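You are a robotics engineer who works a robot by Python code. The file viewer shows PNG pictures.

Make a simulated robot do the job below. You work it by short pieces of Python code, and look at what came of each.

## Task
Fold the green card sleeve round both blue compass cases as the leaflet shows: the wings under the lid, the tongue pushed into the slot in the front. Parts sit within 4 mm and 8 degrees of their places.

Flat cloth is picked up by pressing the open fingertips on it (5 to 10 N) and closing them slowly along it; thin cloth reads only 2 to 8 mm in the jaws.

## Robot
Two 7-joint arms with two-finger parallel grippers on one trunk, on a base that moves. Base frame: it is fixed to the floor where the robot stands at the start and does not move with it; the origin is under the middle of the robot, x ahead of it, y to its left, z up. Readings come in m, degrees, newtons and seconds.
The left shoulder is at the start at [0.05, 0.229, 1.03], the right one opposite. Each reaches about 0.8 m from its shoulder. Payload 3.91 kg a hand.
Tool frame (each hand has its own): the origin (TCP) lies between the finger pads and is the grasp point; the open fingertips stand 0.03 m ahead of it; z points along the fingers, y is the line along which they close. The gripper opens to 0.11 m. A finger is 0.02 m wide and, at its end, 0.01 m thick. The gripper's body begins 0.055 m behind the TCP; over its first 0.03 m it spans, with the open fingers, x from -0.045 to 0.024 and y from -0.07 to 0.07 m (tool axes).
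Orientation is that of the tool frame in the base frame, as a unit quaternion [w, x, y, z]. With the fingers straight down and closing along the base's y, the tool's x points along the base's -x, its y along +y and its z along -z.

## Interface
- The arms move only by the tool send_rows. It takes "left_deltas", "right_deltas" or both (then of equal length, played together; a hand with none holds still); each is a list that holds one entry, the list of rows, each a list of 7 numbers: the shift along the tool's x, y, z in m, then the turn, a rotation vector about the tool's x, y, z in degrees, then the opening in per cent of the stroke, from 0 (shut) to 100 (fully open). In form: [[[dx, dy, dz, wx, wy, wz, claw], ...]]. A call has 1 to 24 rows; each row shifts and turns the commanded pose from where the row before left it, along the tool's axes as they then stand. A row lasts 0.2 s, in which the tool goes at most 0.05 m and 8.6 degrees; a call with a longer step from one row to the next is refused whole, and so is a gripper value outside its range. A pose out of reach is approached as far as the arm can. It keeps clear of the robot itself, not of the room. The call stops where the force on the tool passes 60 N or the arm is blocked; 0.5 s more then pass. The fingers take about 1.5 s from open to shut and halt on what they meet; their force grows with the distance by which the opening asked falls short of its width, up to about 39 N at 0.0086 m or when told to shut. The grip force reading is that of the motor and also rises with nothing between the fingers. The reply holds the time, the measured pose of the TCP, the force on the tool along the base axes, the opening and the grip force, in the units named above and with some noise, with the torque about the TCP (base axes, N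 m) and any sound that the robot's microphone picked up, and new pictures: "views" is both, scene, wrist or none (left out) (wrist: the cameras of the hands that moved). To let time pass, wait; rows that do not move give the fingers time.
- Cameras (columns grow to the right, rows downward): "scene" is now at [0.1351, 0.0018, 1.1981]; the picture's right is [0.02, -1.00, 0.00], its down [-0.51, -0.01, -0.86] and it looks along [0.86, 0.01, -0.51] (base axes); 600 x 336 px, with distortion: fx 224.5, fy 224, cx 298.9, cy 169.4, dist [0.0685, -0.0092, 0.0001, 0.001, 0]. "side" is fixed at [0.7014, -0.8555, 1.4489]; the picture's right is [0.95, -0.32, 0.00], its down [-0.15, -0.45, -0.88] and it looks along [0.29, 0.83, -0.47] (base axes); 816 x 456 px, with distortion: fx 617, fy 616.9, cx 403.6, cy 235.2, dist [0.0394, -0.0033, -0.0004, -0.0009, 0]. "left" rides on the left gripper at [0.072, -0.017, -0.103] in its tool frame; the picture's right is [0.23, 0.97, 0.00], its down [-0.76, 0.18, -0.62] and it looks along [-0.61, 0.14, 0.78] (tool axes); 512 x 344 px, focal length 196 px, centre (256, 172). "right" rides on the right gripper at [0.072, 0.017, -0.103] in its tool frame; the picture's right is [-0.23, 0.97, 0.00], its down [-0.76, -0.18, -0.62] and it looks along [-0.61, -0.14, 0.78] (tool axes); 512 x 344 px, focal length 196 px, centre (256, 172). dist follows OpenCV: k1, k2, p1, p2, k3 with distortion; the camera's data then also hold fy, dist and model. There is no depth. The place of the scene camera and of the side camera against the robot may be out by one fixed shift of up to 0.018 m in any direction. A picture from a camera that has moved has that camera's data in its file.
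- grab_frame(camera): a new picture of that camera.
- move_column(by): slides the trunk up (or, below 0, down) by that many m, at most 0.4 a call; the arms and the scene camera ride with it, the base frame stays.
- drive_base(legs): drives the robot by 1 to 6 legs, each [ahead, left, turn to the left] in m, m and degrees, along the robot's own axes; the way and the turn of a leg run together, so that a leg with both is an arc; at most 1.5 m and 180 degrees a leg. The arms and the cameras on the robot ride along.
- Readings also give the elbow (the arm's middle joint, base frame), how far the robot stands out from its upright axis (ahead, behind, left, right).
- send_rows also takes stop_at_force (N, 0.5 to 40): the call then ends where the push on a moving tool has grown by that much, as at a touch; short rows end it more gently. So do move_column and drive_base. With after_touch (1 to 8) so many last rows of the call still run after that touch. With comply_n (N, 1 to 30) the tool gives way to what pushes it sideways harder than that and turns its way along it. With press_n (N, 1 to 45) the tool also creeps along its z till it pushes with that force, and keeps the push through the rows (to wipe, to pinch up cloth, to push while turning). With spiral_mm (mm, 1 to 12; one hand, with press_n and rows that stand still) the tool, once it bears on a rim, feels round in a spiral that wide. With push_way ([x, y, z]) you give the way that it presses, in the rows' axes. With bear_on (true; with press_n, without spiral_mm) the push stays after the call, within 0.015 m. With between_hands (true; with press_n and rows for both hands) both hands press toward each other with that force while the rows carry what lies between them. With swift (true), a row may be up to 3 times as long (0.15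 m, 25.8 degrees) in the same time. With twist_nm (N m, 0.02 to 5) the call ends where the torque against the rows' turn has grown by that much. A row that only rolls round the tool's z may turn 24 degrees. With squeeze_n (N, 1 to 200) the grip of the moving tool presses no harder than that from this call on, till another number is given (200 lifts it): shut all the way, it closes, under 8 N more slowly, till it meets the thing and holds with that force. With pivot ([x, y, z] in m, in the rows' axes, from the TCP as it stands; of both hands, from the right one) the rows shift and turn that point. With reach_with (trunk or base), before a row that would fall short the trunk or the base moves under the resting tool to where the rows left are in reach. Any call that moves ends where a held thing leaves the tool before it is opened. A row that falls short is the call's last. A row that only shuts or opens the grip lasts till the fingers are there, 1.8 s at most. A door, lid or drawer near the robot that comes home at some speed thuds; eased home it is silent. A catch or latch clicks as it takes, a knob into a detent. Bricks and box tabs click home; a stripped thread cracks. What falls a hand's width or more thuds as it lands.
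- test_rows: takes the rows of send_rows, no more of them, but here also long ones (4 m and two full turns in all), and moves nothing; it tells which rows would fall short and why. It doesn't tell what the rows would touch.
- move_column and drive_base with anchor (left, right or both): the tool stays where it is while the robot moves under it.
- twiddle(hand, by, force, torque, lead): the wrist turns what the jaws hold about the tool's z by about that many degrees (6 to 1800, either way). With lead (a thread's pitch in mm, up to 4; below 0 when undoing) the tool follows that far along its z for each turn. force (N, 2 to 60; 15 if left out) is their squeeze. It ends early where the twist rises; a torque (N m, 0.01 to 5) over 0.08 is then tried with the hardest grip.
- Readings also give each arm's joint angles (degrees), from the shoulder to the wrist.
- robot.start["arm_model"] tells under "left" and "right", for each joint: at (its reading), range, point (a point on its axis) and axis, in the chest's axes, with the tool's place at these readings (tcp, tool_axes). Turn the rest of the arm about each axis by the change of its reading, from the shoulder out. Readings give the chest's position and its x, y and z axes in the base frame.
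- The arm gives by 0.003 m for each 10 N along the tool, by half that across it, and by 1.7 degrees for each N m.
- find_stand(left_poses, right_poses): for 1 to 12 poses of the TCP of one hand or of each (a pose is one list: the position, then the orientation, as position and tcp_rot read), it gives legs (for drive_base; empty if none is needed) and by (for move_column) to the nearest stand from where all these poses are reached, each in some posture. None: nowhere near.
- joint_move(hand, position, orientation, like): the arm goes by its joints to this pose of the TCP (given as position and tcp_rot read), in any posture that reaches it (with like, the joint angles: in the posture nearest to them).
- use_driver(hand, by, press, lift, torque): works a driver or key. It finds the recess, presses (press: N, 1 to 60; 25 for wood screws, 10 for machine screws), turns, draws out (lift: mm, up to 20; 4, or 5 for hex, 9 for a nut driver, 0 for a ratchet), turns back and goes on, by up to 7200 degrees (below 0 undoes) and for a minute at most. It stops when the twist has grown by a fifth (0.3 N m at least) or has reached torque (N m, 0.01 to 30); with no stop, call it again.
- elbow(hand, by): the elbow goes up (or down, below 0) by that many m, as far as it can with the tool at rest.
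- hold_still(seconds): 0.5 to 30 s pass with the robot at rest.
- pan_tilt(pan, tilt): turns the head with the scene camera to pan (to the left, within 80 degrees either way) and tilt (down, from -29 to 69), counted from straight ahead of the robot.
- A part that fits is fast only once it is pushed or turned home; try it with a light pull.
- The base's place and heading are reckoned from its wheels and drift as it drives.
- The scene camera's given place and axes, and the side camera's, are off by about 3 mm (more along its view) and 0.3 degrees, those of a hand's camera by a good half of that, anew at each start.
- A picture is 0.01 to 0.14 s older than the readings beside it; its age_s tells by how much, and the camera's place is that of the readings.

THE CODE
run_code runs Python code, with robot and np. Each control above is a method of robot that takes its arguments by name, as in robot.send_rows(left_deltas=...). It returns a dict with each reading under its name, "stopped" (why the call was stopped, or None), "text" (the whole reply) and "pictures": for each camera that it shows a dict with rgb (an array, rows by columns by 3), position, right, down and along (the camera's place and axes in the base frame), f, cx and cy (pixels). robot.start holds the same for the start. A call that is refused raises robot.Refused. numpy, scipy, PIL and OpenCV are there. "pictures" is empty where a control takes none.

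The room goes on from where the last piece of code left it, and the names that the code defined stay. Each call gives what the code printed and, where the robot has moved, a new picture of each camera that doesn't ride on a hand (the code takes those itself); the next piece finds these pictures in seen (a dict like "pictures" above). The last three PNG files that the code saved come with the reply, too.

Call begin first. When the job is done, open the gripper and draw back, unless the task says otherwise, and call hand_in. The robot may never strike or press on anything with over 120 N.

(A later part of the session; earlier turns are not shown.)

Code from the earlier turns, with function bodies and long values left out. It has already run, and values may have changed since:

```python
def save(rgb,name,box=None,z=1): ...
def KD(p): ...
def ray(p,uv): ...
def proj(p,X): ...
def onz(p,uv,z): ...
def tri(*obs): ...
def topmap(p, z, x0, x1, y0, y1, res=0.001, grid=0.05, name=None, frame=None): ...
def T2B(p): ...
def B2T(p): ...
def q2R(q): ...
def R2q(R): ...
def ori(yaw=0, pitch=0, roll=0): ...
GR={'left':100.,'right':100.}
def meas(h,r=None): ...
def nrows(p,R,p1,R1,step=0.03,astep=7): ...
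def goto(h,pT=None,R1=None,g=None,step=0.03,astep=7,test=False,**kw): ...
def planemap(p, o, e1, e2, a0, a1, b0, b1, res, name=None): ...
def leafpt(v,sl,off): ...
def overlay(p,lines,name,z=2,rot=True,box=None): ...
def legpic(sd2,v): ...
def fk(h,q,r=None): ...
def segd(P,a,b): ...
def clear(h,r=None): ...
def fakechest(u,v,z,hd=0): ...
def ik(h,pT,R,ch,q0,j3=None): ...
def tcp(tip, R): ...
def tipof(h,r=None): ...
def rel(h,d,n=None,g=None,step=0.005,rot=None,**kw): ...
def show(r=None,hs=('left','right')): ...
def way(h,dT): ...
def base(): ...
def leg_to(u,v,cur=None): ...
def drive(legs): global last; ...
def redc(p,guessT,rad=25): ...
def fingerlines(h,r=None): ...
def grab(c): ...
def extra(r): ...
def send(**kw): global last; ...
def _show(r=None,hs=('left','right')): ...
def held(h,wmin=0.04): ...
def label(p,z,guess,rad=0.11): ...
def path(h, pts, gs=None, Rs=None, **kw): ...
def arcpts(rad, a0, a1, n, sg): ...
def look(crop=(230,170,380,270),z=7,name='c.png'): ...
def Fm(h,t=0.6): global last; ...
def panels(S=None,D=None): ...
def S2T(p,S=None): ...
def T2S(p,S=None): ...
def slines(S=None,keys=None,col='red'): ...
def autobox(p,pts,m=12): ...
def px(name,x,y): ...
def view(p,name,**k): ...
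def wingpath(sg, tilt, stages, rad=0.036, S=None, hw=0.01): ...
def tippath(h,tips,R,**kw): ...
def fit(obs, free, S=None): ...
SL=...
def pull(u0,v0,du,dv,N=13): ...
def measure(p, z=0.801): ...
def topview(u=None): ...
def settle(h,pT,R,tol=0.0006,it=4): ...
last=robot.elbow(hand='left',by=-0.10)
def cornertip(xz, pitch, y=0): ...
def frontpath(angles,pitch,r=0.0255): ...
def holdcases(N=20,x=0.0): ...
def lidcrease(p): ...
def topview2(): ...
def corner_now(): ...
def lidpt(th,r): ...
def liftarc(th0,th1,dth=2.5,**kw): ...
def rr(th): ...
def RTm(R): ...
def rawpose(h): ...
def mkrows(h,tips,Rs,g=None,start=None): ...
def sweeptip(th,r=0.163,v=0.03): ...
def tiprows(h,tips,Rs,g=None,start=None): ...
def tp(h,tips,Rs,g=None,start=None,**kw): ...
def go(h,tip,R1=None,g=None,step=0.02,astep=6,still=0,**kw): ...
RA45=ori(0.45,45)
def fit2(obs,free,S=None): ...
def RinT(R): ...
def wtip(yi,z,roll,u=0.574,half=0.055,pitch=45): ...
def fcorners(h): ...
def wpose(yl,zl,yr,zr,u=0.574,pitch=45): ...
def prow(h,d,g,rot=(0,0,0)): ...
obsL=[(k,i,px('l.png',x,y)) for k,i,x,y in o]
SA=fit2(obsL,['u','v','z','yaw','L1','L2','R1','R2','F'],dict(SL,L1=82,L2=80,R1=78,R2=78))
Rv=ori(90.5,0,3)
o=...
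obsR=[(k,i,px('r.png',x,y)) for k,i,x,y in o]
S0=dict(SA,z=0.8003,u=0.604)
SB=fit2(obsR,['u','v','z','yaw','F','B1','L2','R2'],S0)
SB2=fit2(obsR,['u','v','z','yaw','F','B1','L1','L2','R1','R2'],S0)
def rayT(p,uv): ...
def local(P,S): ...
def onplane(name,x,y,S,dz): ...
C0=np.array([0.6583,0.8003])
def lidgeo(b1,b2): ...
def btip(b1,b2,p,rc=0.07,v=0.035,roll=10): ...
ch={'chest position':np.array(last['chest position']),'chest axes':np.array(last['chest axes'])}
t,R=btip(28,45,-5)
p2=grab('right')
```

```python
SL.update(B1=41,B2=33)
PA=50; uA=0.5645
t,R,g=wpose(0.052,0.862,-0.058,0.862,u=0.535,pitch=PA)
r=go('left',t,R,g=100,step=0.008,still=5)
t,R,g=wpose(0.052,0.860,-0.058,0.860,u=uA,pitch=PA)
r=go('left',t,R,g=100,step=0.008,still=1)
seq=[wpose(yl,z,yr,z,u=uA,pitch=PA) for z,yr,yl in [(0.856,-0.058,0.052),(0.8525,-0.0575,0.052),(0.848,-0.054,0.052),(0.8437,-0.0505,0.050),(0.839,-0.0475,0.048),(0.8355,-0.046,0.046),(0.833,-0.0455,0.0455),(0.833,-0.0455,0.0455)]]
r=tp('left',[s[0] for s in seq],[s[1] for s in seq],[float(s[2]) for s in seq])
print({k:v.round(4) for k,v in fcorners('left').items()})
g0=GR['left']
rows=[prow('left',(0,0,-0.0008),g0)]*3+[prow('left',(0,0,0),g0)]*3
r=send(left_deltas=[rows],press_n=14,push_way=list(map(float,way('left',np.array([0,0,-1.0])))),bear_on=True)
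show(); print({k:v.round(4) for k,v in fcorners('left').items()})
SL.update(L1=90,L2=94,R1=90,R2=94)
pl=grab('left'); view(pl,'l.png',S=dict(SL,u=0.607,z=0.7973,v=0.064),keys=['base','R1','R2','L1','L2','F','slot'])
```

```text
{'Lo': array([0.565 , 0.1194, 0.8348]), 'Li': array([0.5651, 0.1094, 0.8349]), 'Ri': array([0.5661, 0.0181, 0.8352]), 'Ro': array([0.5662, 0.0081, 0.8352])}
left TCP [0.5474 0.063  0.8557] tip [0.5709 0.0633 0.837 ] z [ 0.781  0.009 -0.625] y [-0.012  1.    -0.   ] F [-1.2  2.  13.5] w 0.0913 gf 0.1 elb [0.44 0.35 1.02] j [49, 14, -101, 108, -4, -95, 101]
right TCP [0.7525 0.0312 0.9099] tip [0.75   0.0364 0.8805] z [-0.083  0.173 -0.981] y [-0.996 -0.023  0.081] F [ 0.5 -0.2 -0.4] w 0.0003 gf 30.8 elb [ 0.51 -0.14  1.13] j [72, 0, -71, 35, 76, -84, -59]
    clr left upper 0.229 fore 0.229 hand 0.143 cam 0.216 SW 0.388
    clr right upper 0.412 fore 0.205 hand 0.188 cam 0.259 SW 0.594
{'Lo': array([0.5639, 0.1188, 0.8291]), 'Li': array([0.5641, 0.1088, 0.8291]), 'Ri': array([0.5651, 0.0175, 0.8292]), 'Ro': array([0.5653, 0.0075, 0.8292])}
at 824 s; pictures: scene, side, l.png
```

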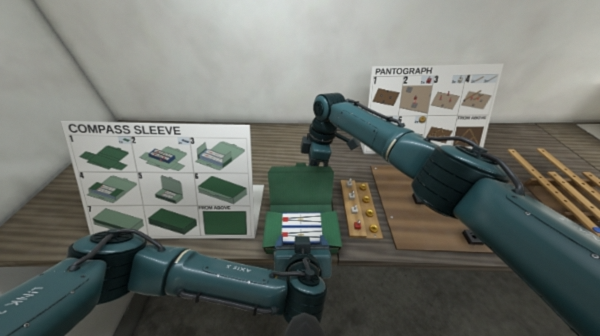

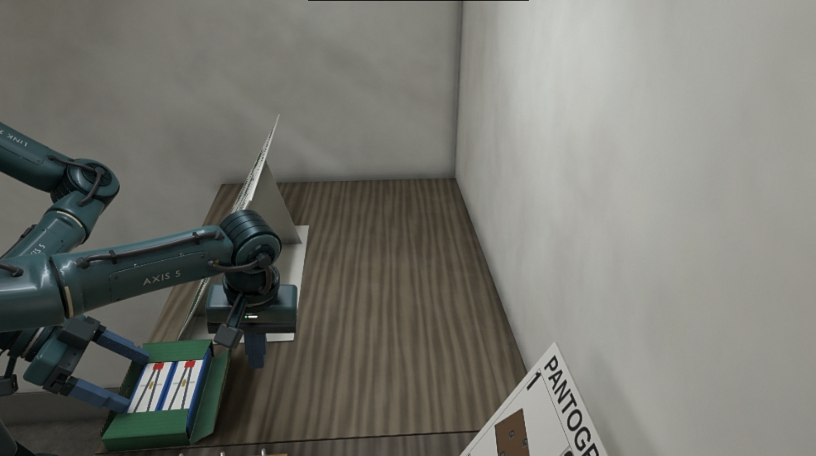

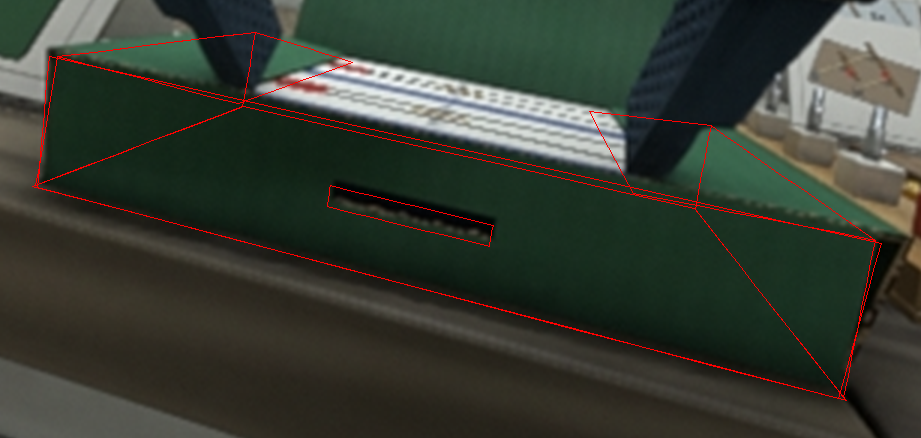

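```python
view(pl,'l.png',S=dict(SL,u=0.607,z=0.7973,v=0.064),keys=['base','R1','R2','L1','L2','F','slot'],draw=False)
p2=grab('right'); save(p2['rgb'][::-1,::-1],'r.png',(0,150,260,344),4)
p=grab('scene'); view(p,'s.png',keys=['base','R1','R2','L1','L2','F','B1'])
```

```text
at 824 s; pictures: l.png, r.png, s.png
```

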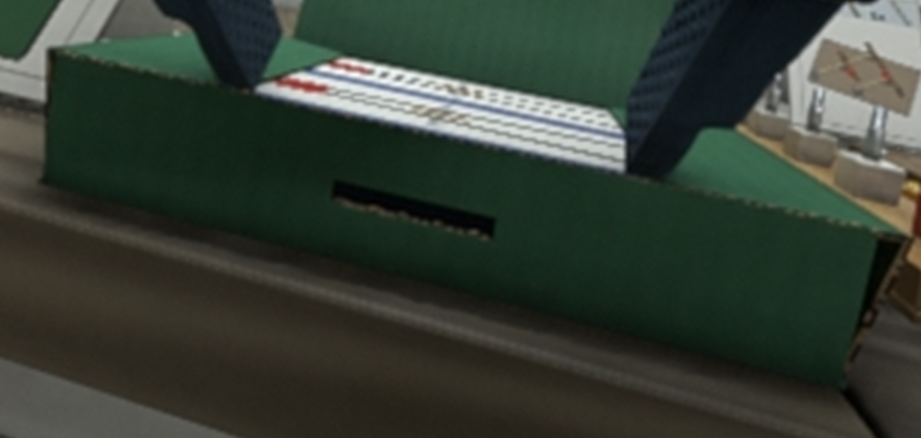

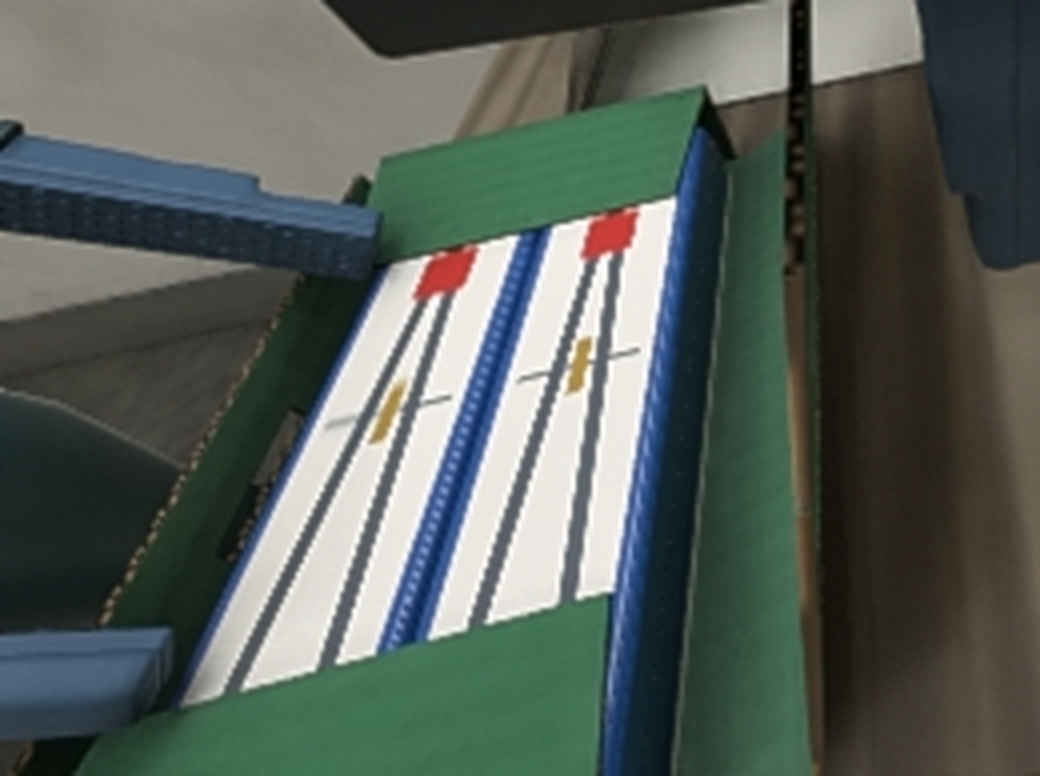

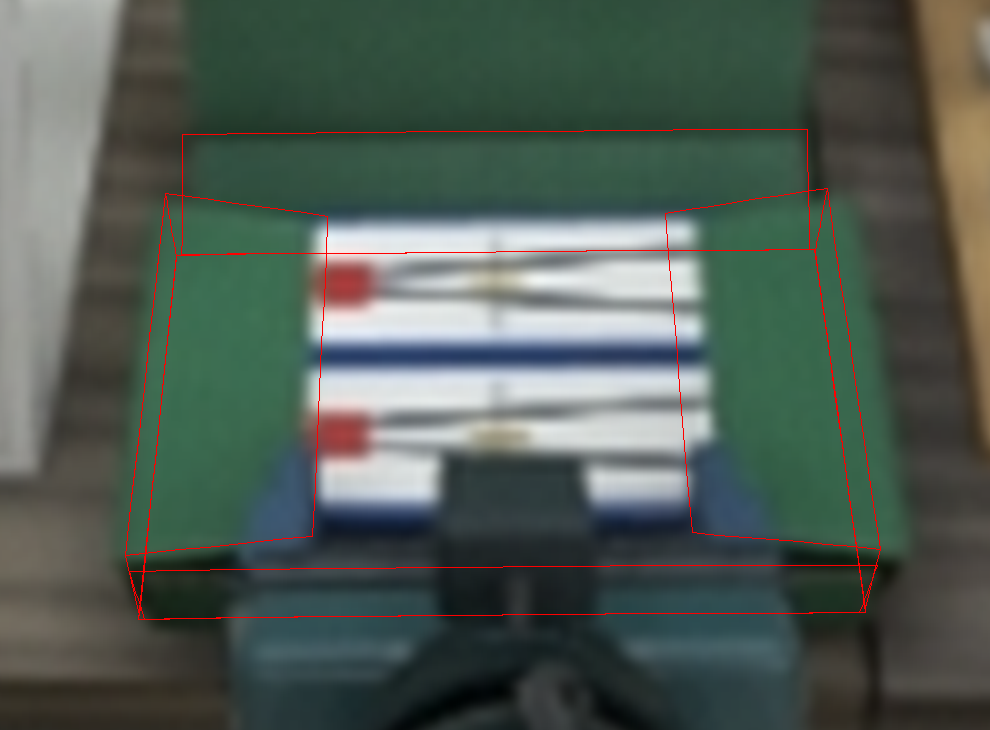

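```python
g0=GR['left']
rows=[prow('left',(0,0.0005,0),g0-2.9*i) for i in (1,2,3,4)]+[prow('left',(0,0,0),g0-11.6)]*4
r=send(left_deltas=[rows],press_n=12,push_way=list(map(float,way('left',np.array([0,0,-1.0])))),bear_on=True); GR['left']=g0-11.6
show(None,('left',)); print({k:v.round(4) for k,v in fcorners('left').items()})
pl=grab('left'); view(pl,'l.png',S=dict(SL,u=0.607,z=0.798,v=0.064),keys=['base','R1','R2','L1','L2','F','slot'])
p2=grab('right'); save(p2['rgb'][::-1,::-1],'r.png',(0,150,260,344),4)
```

```text
left TCP [0.5477 0.0638 0.855 ] tip [0.571  0.0641 0.8361] z [ 0.776  0.011 -0.63 ] y [-0.009  1.     0.007] F [-1.6 -2.5 11.4] w 0.0775 gf 0.1 elb [0.44 0.35 1.02] j [49, 14, -101, 108, -3, -95, 100]
    clr left upper 0.229 fore 0.229 hand 0.143 cam 0.216 SW 0.388
{'Lo': array([0.5643, 0.1129, 0.8287]), 'Li': array([0.5644, 0.1029, 0.8286]), 'Ri': array([0.5651, 0.0254, 0.8281]), 'Ro': array([0.5652, 0.0154, 0.828 ])}
at 826 s; pictures: scene, side, l.png, r.png
```

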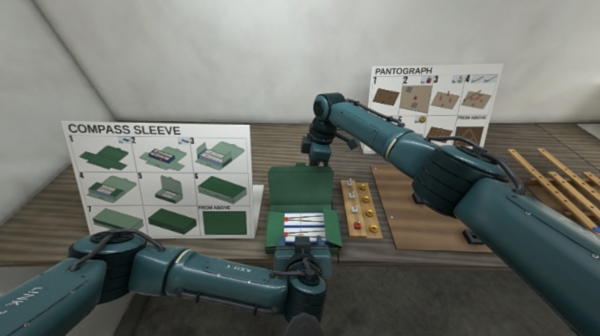

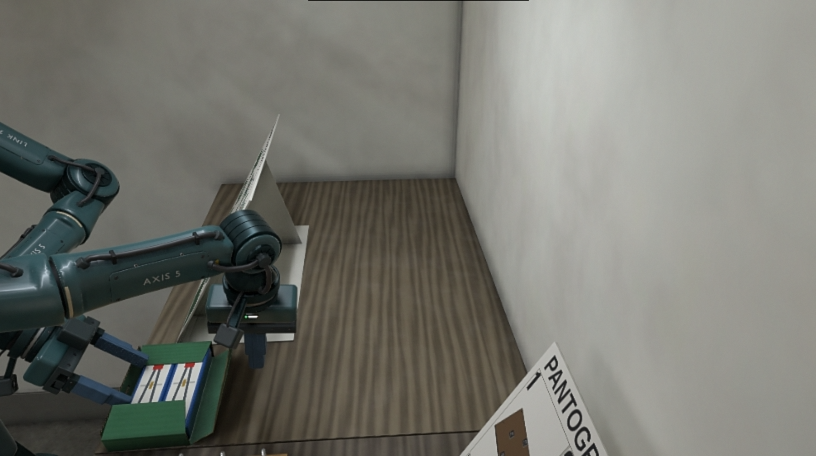

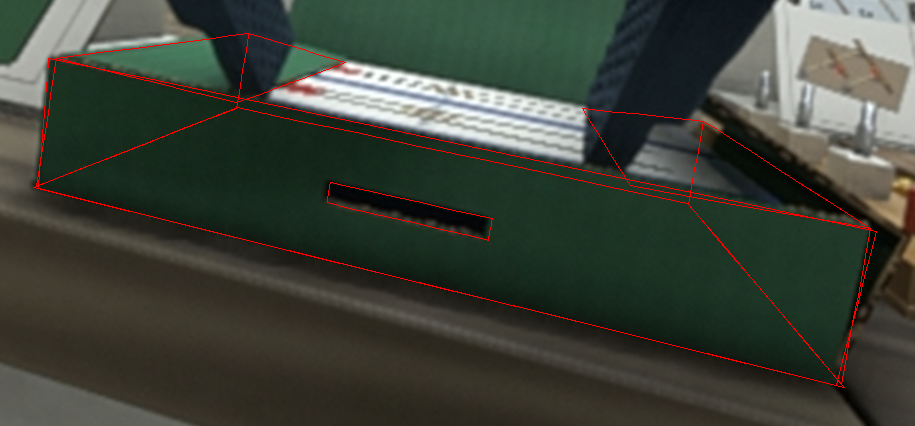

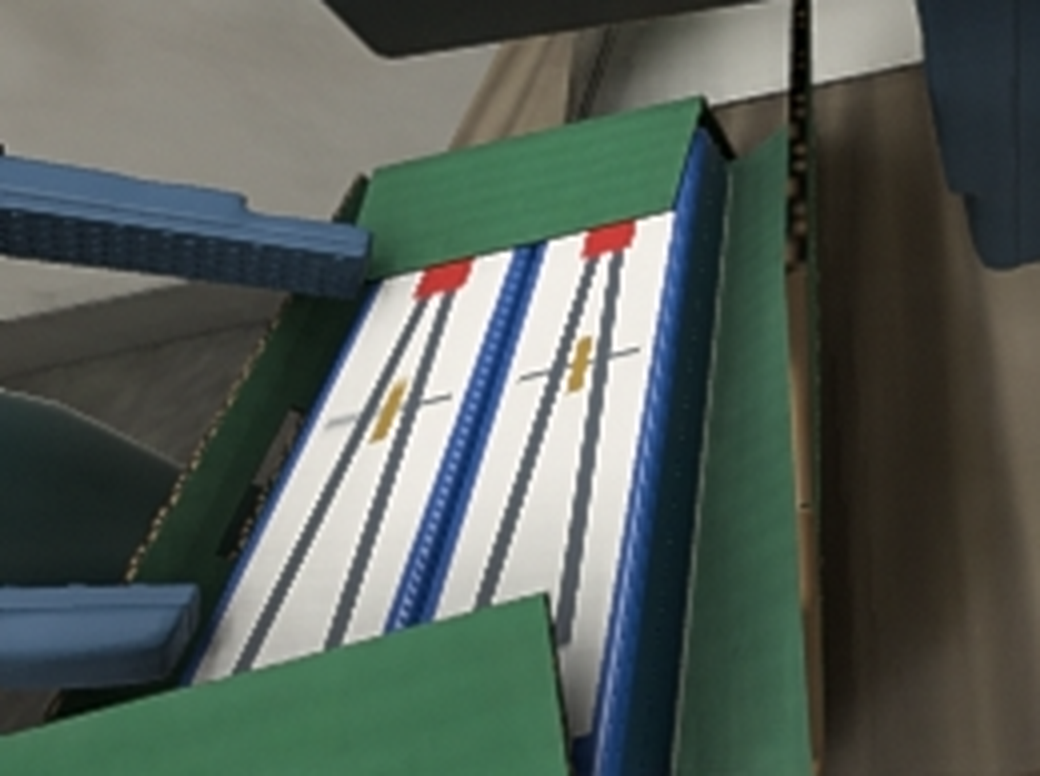

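```python
PA=55; uA=0.568
p,R=rawpose('left')
seq=[wpose(yl,z,yr,z,u=u_,pitch=pa) for z,yl,yr,u_,pa in [(0.830,0.0388,-0.0387,0.5648,50),(0.834,0.0388,-0.0387,0.5648,50),(0.840,0.041,-0.0365,0.565,51),(0.847,0.044,-0.0335,0.566,52),(0.855,0.045,-0.0325,0.567,53),(0.864,0.045,-0.0325,0.568,55)]]
r=tp('left',[s[0] for s in seq],[s[1] for s in seq],GR['left'],start=(p+np.array([0,0,-0.002]),R))
t,R,g=wpose(0.047,0.863,-0.063,0.863,u=uA,pitch=PA)
r=go('left',t,R,g=100,step=0.004,still=5)
print({k:v.round(4) for k,v in fcorners('left').items()})
p=grab('scene'); view(p,'s0.png',keys=['base','R1','R2','L1','L2','F','B1'],S=dict(SL,L1=82,L2=81,R1=76,R2=80))
seq=[wpose(yl,z,yr,z,u=uA,pitch=PA) for z,yr,yl in [(0.857,-0.063,0.047),(0.852,-0.063,0.047),(0.849,-0.061,0.049),(0.846,-0.058,0.052),(0.8445,-0.0565,0.0505),(0.8445,-0.0565,0.0505),(0.8445,-0.0565,0.0505),(0.841,-0.054,0.049),(0.841,-0.054,0.049),(0.841,-0.054,0.049),(0.8375,-0.052,0.0475),(0.8375,-0.052,0.0475),(0.8375,-0.052,0.0475),(0.834,-0.0505,0.0457),(0.834,-0.0505,0.0457),(0.834,-0.0505,0.0457)]]
r=tp('left',[s[0] for s in seq],[s[1] for s in seq],[float(s[2]) for s in seq])
print({k:v.round(4) for k,v in fcorners('left').items()}); show(None,('left',))
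pl=grab('left'); view(pl,'l.png',S=dict(SL,u=0.607,z=0.798,v=0.064,L2=88,R2=88),keys=['base','R1','R2','L1','L2','F','slot'])
p2=grab('right'); save(p2['rgb'][::-1,::-1],'r.png',(0,150,260,344),4)
```

```text
{'Lo': array([0.5668, 0.12  , 0.8616]), 'Li': array([0.5669, 0.11  , 0.8618]), 'Ri': array([0.5674, 0.    , 0.863 ]), 'Ro': array([ 0.5674, -0.0099,  0.8631])}
{'Lo': array([0.5688, 0.122 , 0.837 ]), 'Li': array([0.5689, 0.112 , 0.837 ]), 'Ri': array([0.5696, 0.0157, 0.8371]), 'Ro': array([0.5696, 0.0057, 0.8371])}
left TCP [0.5503 0.0637 0.8624] tip [0.5749 0.0639 0.8452] z [ 0.82   0.005 -0.572] y [-0.007  1.    -0.001] F [ 0.2 -0.4  0.5] w 0.0963 gf 0.1 elb [0.44 0.36 1.01] j [49, 14, -102, 108, -8, -96, 101]
    clr left upper 0.230 fore 0.230 hand 0.145 cam 0.213 SW 0.387
at 833 s; pictures: scene, side, s0.png, l.png, r.png
```

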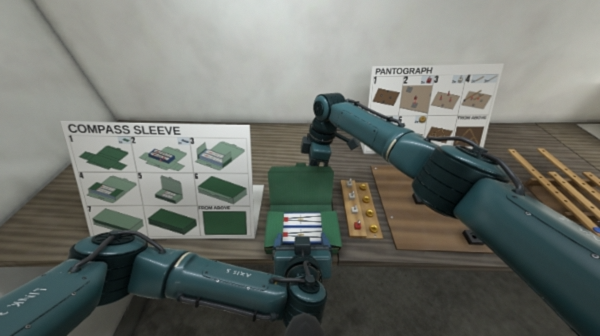

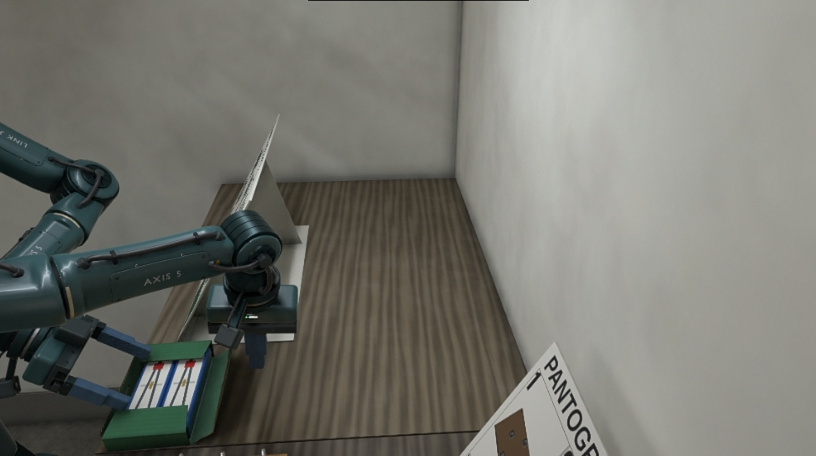

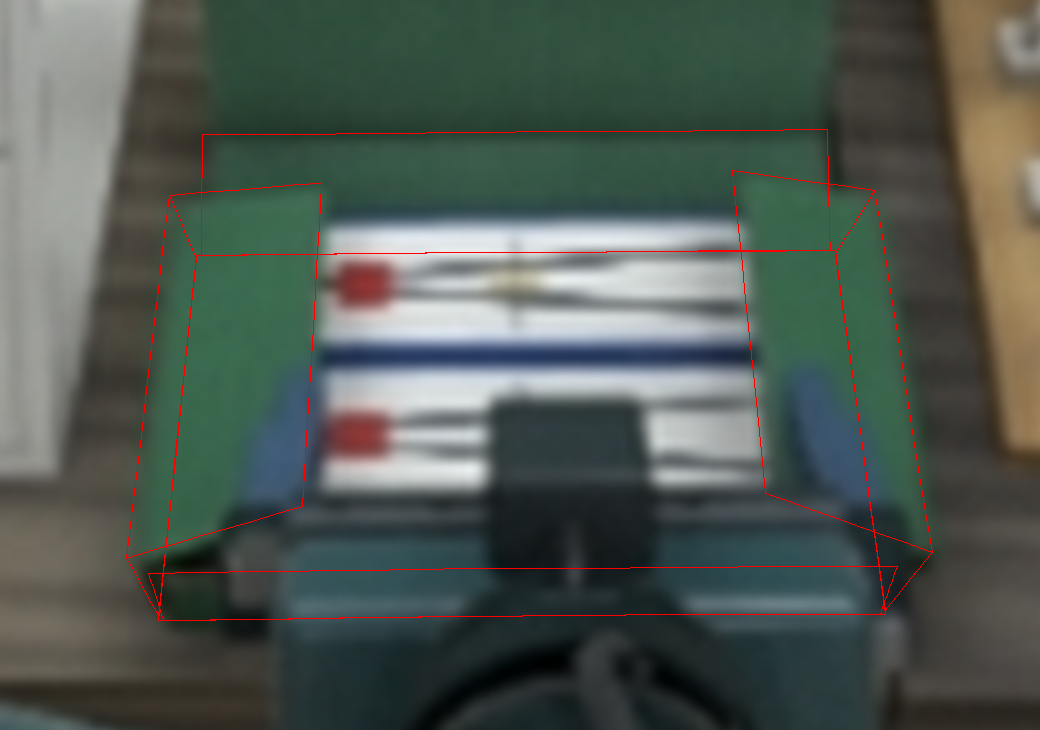

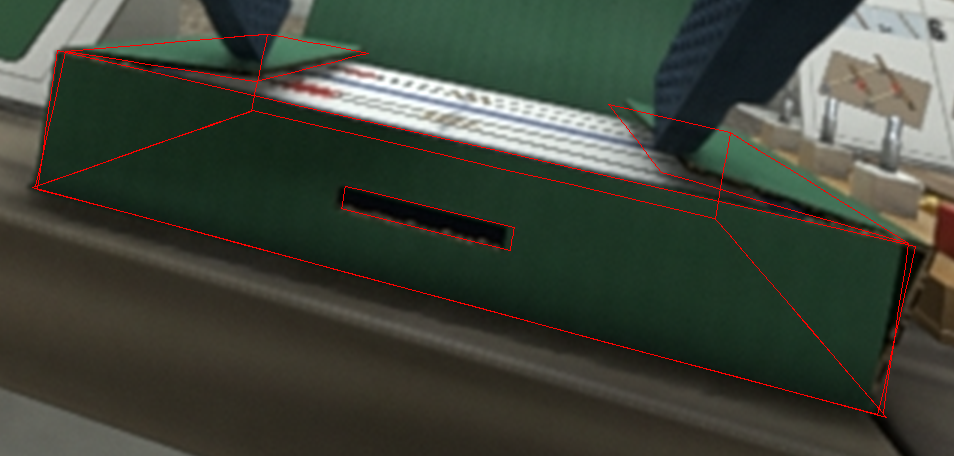

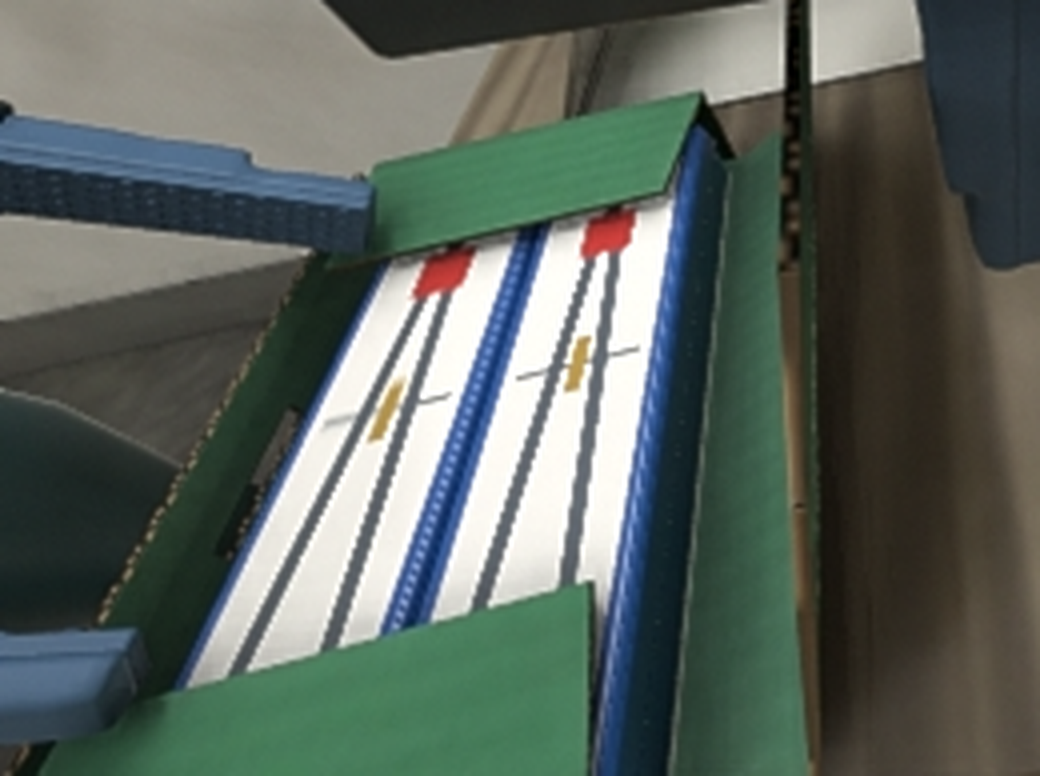

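```python
g0=GR['left']
rows=[prow('left',(0,0.0002,-0.0014),g0)]*5+[prow('left',(0,0,0),g0)]*4
r=send(left_deltas=[rows],press_n=12,push_way=list(map(float,way('left',np.array([0,0,-1.0])))),bear_on=True)
show(None,('left',)); print({k:v.round(4) for k,v in fcorners('left').items()})
keys=[(41,33,-5),(44,37,-7),(48,42,-9),(52,47,-11),(56,51,-12),(60,54,-12),(65,55,-12),(70,56,-12)]
seq=[]
for a,b in zip(keys[:-1],keys[1:]):
    for f in (0,0.5): seq.append(btip(*(np.array(a)*(1-f)+np.array(b)*f)))
seq.append(btip(*keys[-1]))
t=tipof('right'); seq=[((t+seq[0][0])/2,seq[0][1])]+seq
print(np.round([s[0] for s in seq],4))
r=tp('right',[s[0] for s in seq],[s[1] for s in seq],0)
print(Fm('right',0.6)); show()
SL.update(B1=70,B2=56,R1=84,R2=99,L1=89,L2=95)
p2=grab('right'); view(p2,'r.png')
p=grab('side'); save(p['rgb'],'s.png',(20,230,280,456),4)
```

```text
left TCP [0.5499 0.064  0.8539] tip [0.5747 0.0644 0.8372] z [ 0.83   0.011 -0.558] y [-0.008  1.     0.007] F [ 0.1 -0.5 13. ] w 0.0963 gf 0.0 elb [0.44 0.35 1.01] j [48, 14, -102, 107, -10, -95, 101]
    clr left upper 0.231 fore 0.231 hand 0.142 cam 0.211 SW 0.393
{'Lo': array([0.5687, 0.1225, 0.8293]), 'Li': array([0.5688, 0.1125, 0.8292]), 'Ri': array([0.5696, 0.0162, 0.8285]), 'Ro': array([0.5696, 0.0062, 0.8284])}
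[[0.7402 0.0356 0.8843]
 [0.732  0.035  0.8879]
 [0.7224 0.035  0.8898]
 [0.7127 0.035  0.8915]
 [0.7005 0.035  0.8936]
 [0.6924 0.035  0.8947]
 [0.686  0.035  0.8954]
 [0.6795 0.035  0.8955]
 [0.6737 0.035  0.8954]
 [0.668  0.035  0.8949]
 [0.6629 0.035  0.8944]
 [0.6578 0.035  0.8935]
 [0.6532 0.035  0.8928]
 [0.6486 0.035  0.8918]
 [0.644  0.035  0.8906]
 [0.6396 0.035  0.8892]]
[ 1.3637 -0.4693  0.    ]
left TCP [0.5495 0.064  0.8539] tip [0.5744 0.0644 0.8371] z [ 0.829  0.011 -0.56 ] y [-0.008  1.     0.007] F [-0.2  0.6 12.5] w 0.0963 gf 0.1 elb [0.44 0.35 1.01] j [48, 14, -102, 107, -10, -95, 101]
right TCP [0.6472 0.0292 0.9182] tip [0.641  0.0342 0.8893] z [-0.206  0.168 -0.964] y [-0.979 -0.038  0.203] F [ 1.4 -0.5  0. ] w 0.0003 gf 30.3 elb [ 0.48 -0.22  1.09] j [64, 15, -70, 72, 78, -93, -38]
    clr left upper 0.232 fore 0.232 hand 0.143 cam 0.211 SW 0.393
    clr right upper 0.479 fore 0.207 hand 0.165 cam 0.256 SW 0.516
at 839 s; pictures: scene, side, r.png, s.png
```

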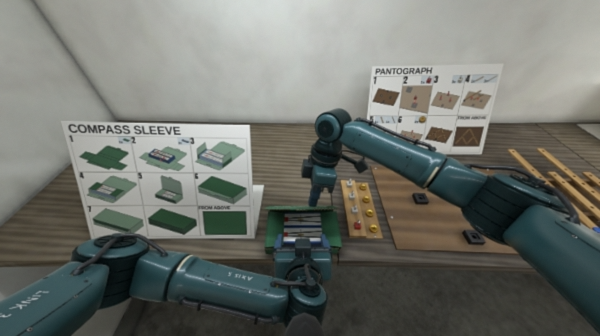

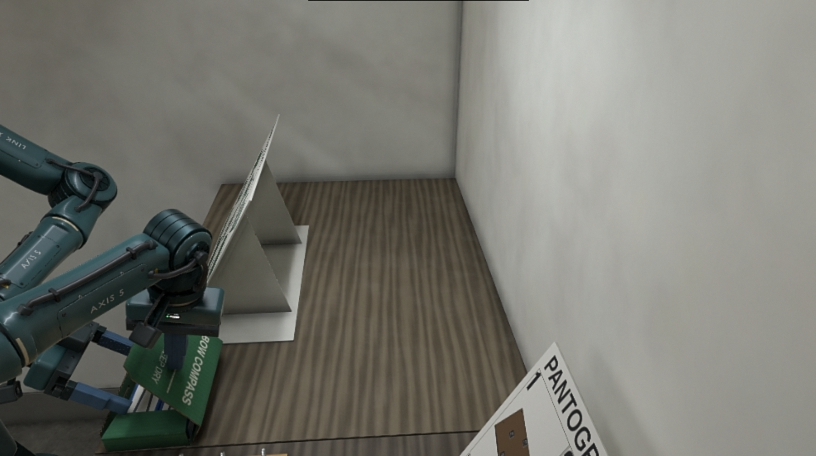

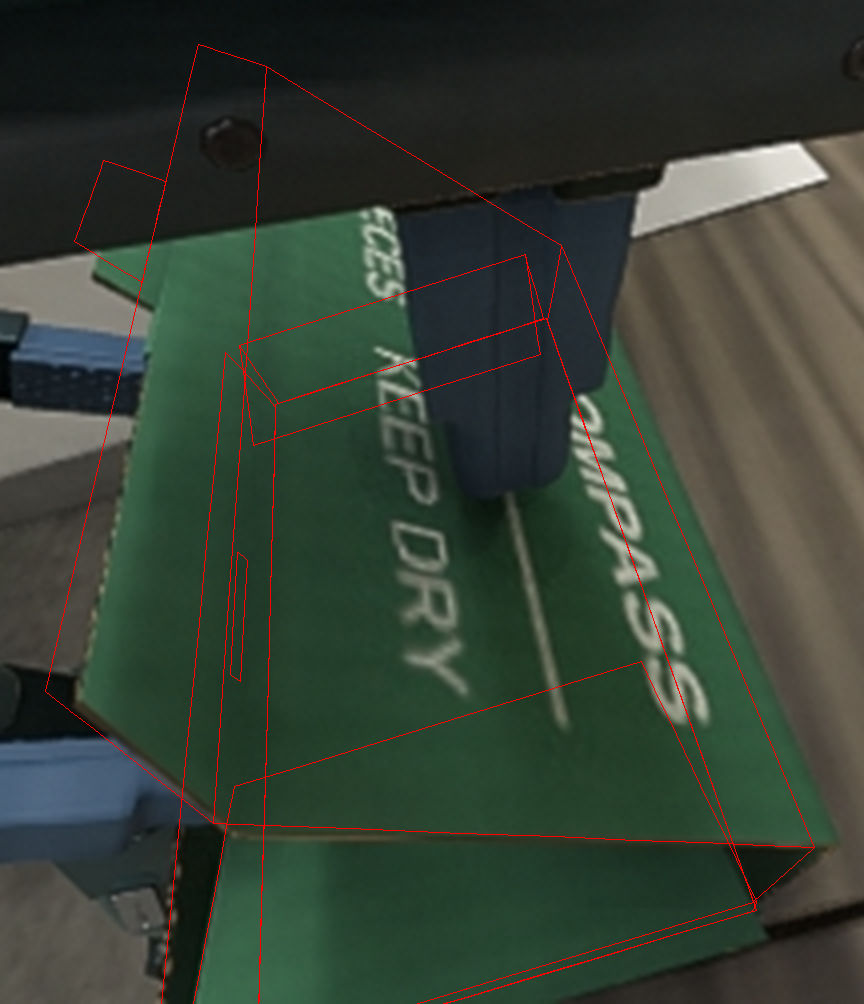

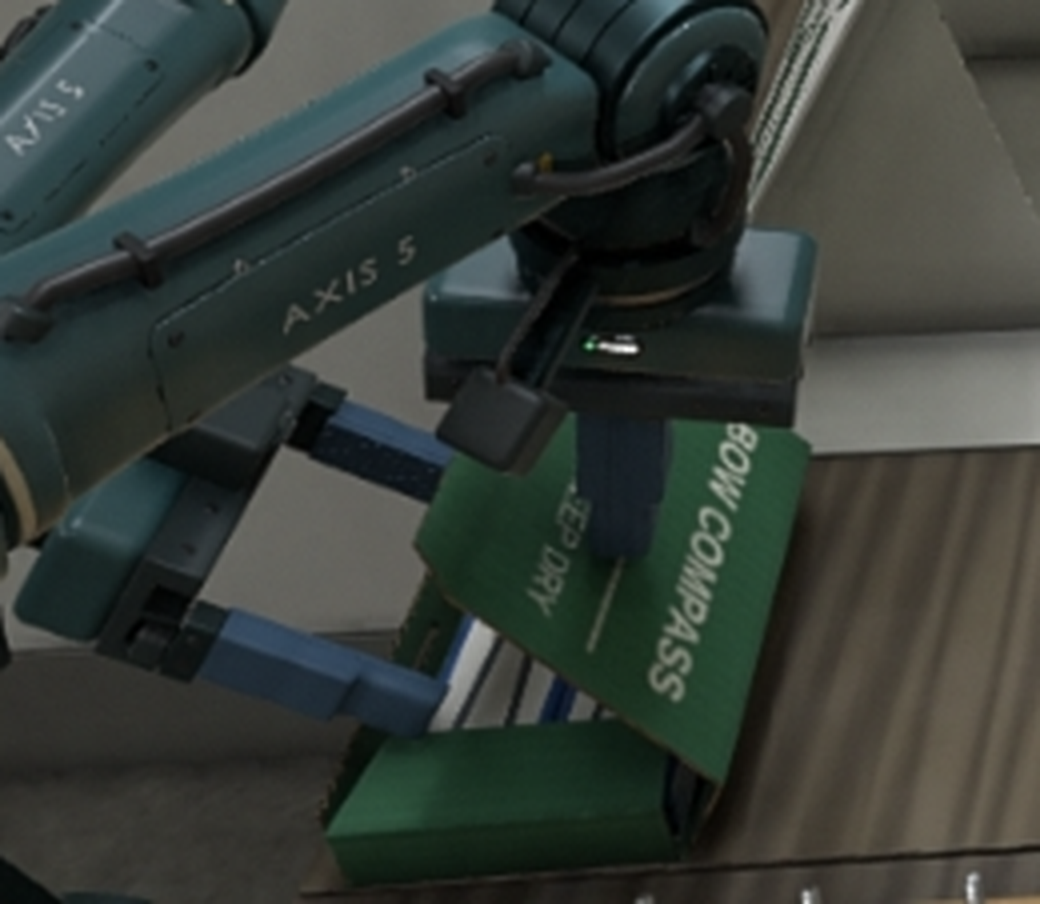

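```python
keys=[(70,56,-12),(76,56,-13),(82,56,-14),(88,56,-15),(92,56,-16)]
seq=[]
for a,b in zip(keys[:-1],keys[1:]):
    for f in (0.33,0.67,1): seq.append(btip(*(np.array(a)*(1-f)+np.array(b)*f)))
r=tp('right',[s[0] for s in seq],[s[1] for s in seq],0)
print(Fm('right',0.6)); show()
SL.update(B1=88,B2=58)
p2=grab('right'); view(p2,'r.png',keys=['base','R1','R2','B1','B2','B3','F'])
p=grab('side'); save(p['rgb'],'s.png',(40,310,240,456),5)
```

```text
[1.018  0.0603 0.3   ]
left TCP [0.5494 0.0641 0.8539] tip [0.5743 0.0644 0.8371] z [ 0.829  0.011 -0.56 ] y [-0.008  1.     0.007] F [ 0.2  0.3 12.3] w 0.0963 gf 0.0 elb [0.43 0.35 1.01] j [48, 14, -102, 107, -10, -95, 101]
right TCP [0.6154 0.0314 0.8989] tip [0.6071 0.0364 0.8705] z [-0.275  0.166 -0.947] y [-0.961 -0.057  0.269] F [1.  0.1 0.3] w 0.0003 gf 30.6 elb [ 0.48 -0.23  1.08] j [61, 16, -71, 75, 80, -93, -37]
    clr left upper 0.231 fore 0.231 hand 0.143 cam 0.211 SW 0.394
    clr right upper 0.486 fore 0.207 hand 0.166 cam 0.254 SW 0.506
at 843 s; pictures: scene, side, r.png, s.png
```

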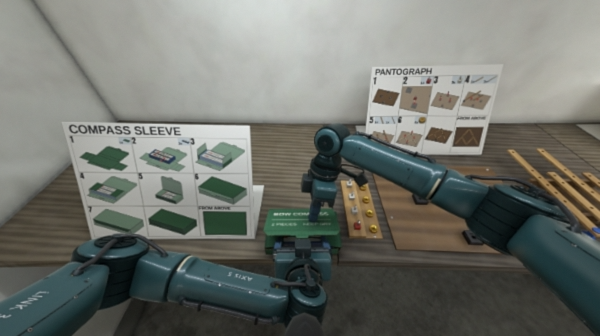

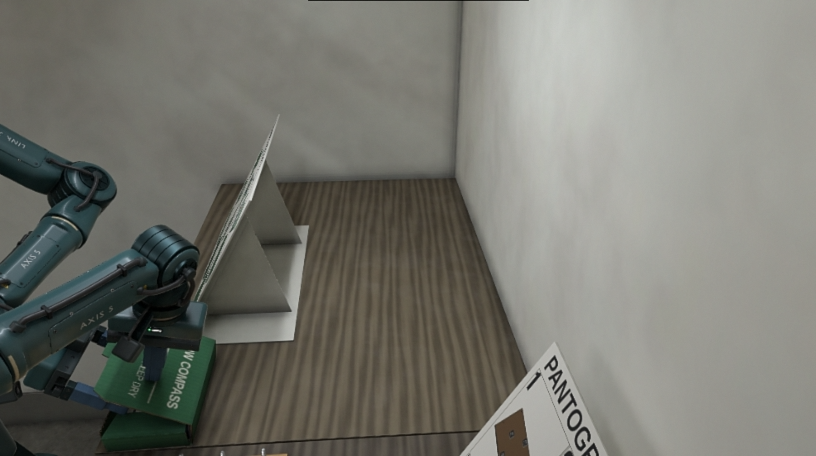

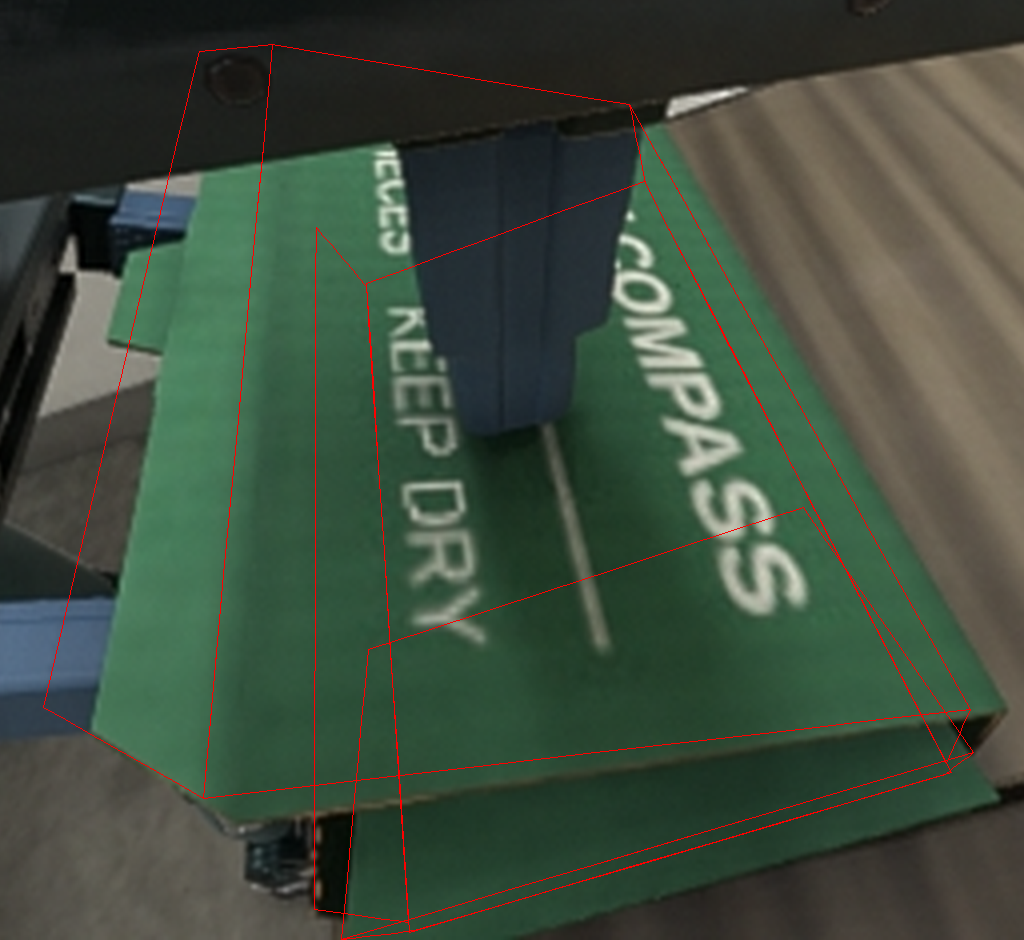

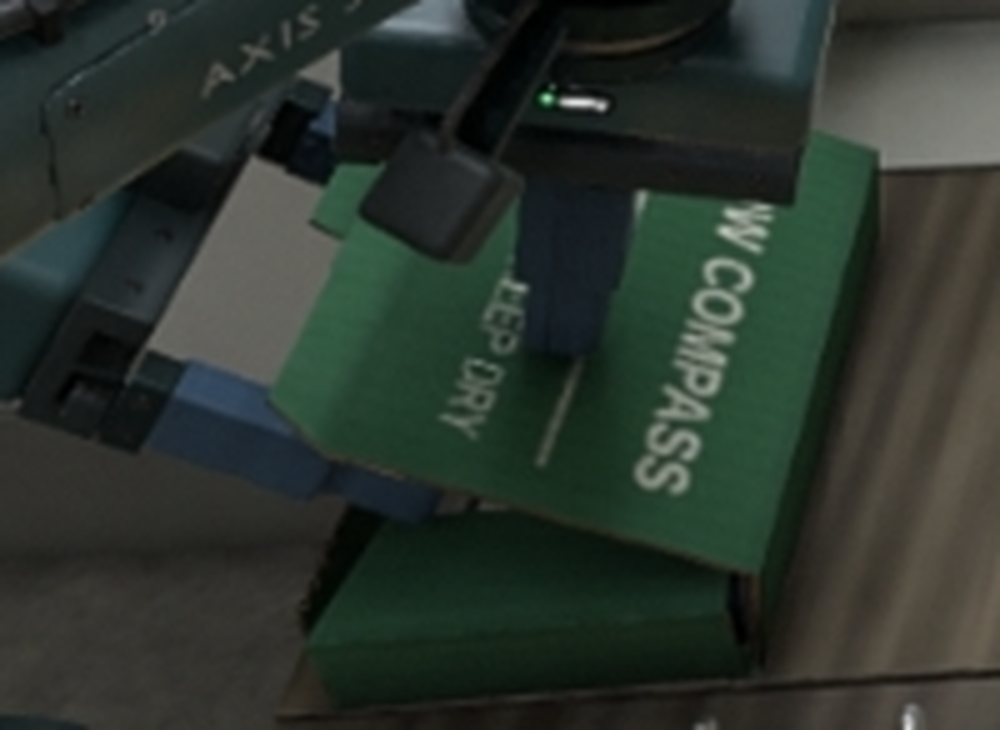

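```python
o=[('B1',3,1005,712),('B2',3,232,824),('B3',3,93,733),('R2',1,997,795),('F',3,315,912),('B4',3,108,341),('B4',2,128,251)]
obs=[(k,i,px('r.png',x,y)) for k,i,x,y in o]
S=fit2(obs,['u','v','B1','B2','B3','R1'],dict(SL,v=0.062))
S=fit2(obs,['u','v','B1','B2','R1'],dict(SL,v=0.062))
view(p2,'r2.png',S=S,keys=['base','R1','R2','B1','B2','B3','B4','F'])
pl=grab('left'); save(pl['rgb'][::-1,::-1],'l.png',(110,100,420,330),3)
```

```text
{'u': 0.6041, 'v': 0.0622, 'B1': 80.846, 'B2': 69.163, 'B3': 7.297, 'R1': 75.6087} res [ 0.7  1.2 -1.8  1.4  0.9 -2.1 -0.2  0.1  0.  -0.8  0.9  0.4 -0.  -0. ]
{'u': 0.6041, 'v': 0.0625, 'B1': 80.7103, 'B2': 70.755, 'R1': 75.0818} res [ 0.9  1.7 -2.   0.3  0.6 -2.2 -0.1  0.   0.1 -0.2  1.1  0.8  0.1  0.3]
at 843 s; pictures: r2.png, l.png
```

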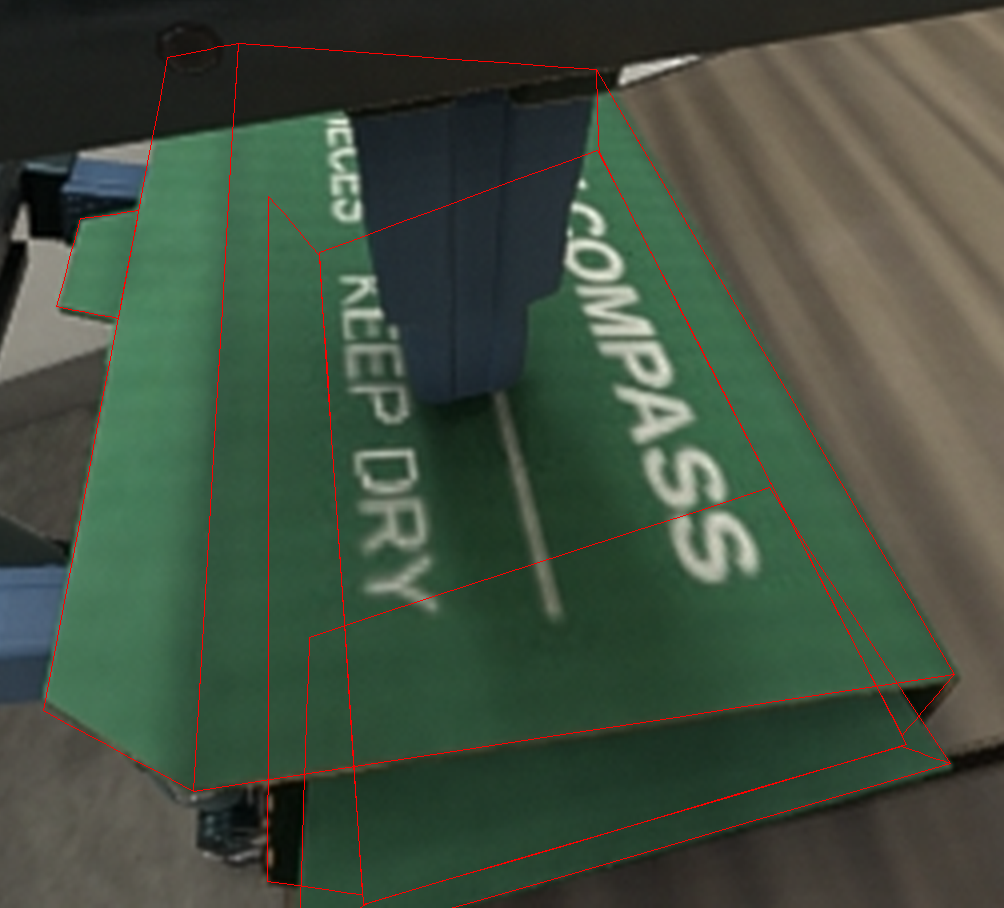

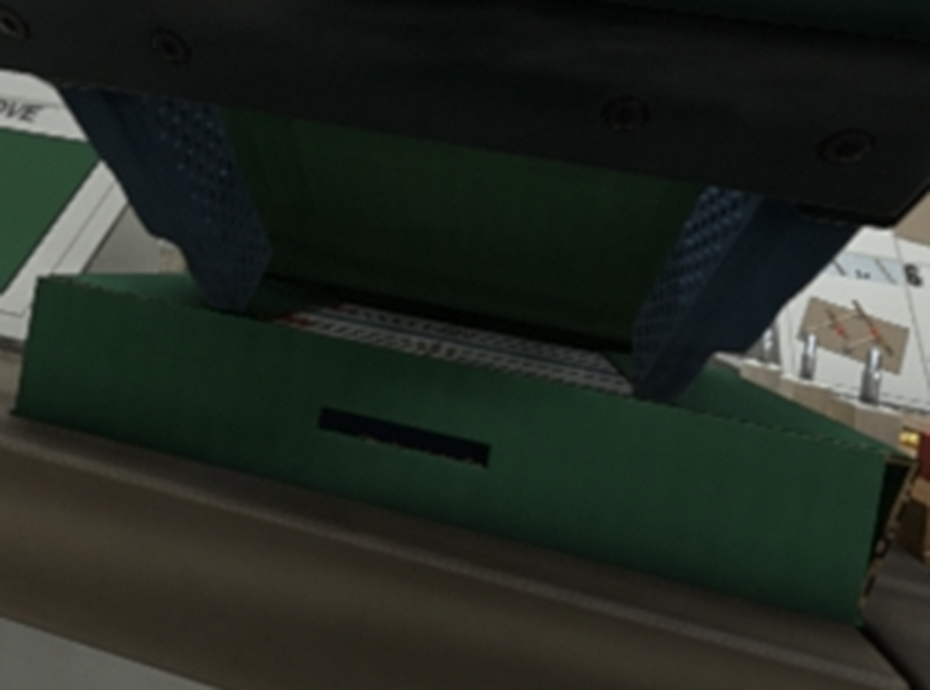

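```python
C0=np.array([0.6586,0.8003])
t=tipof('right'); print(btip(81,70,-16,rc=0.077)[0],t)
off=t-btip(81,70,-16,rc=0.077)[0]
seq=[btip(b1,b2,-16,rc=rc) for b1,b2,rc in [(82.5,69.7,0.078),(84,69.3,0.079),(85.5,69,0.080),(87,68.7,0.081),(88.5,68.3,0.082),(90,68,0.083),(90,68,0.0845),(90,68,0.086)]]
r=tp('right',[s[0]+off for s in seq],[s[1] for s in seq],0)
print(Fm('right',3)); show()
SL.update(u=0.6041,v=0.0625,R1=78,R2=104,B1=86,B2=72,B3=3)
p2=grab('right'); view(p2,'r.png',keys=['base','R1','R2','B1','B2','B3','B4','F'])
p=grab('side'); save(p['rgb'],'s.png',(40,310,240,456),5)
```

```text
[0.6067 0.035  0.8717] [0.6071 0.0364 0.8705]
[-1.0688  0.1331  0.9   ]
left TCP [0.5493 0.0641 0.8539] tip [0.5742 0.0644 0.8371] z [ 0.829  0.011 -0.56 ] y [-0.008  1.     0.007] F [ 1.2  0.8 12.7] w 0.0963 gf 0.0 elb [0.43 0.35 1.01] j [48, 14, -102, 107, -10, -95, 101]
right TCP [0.5966 0.0307 0.8957] tip [0.5884 0.0357 0.8673] z [-0.275  0.166 -0.947] y [-0.961 -0.057  0.269] F [-1.1  0.1  0.9] w 0.0003 gf 30.0 elb [ 0.47 -0.24  1.07] j [60, 18, -72, 80, 79, -92, -34]
    clr left upper 0.231 fore 0.231 hand 0.143 cam 0.211 SW 0.394
    clr right upper 0.496 fore 0.212 hand 0.168 cam 0.258 SW 0.490
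at 848 s; pictures: scene, side, r.png, s.png
```

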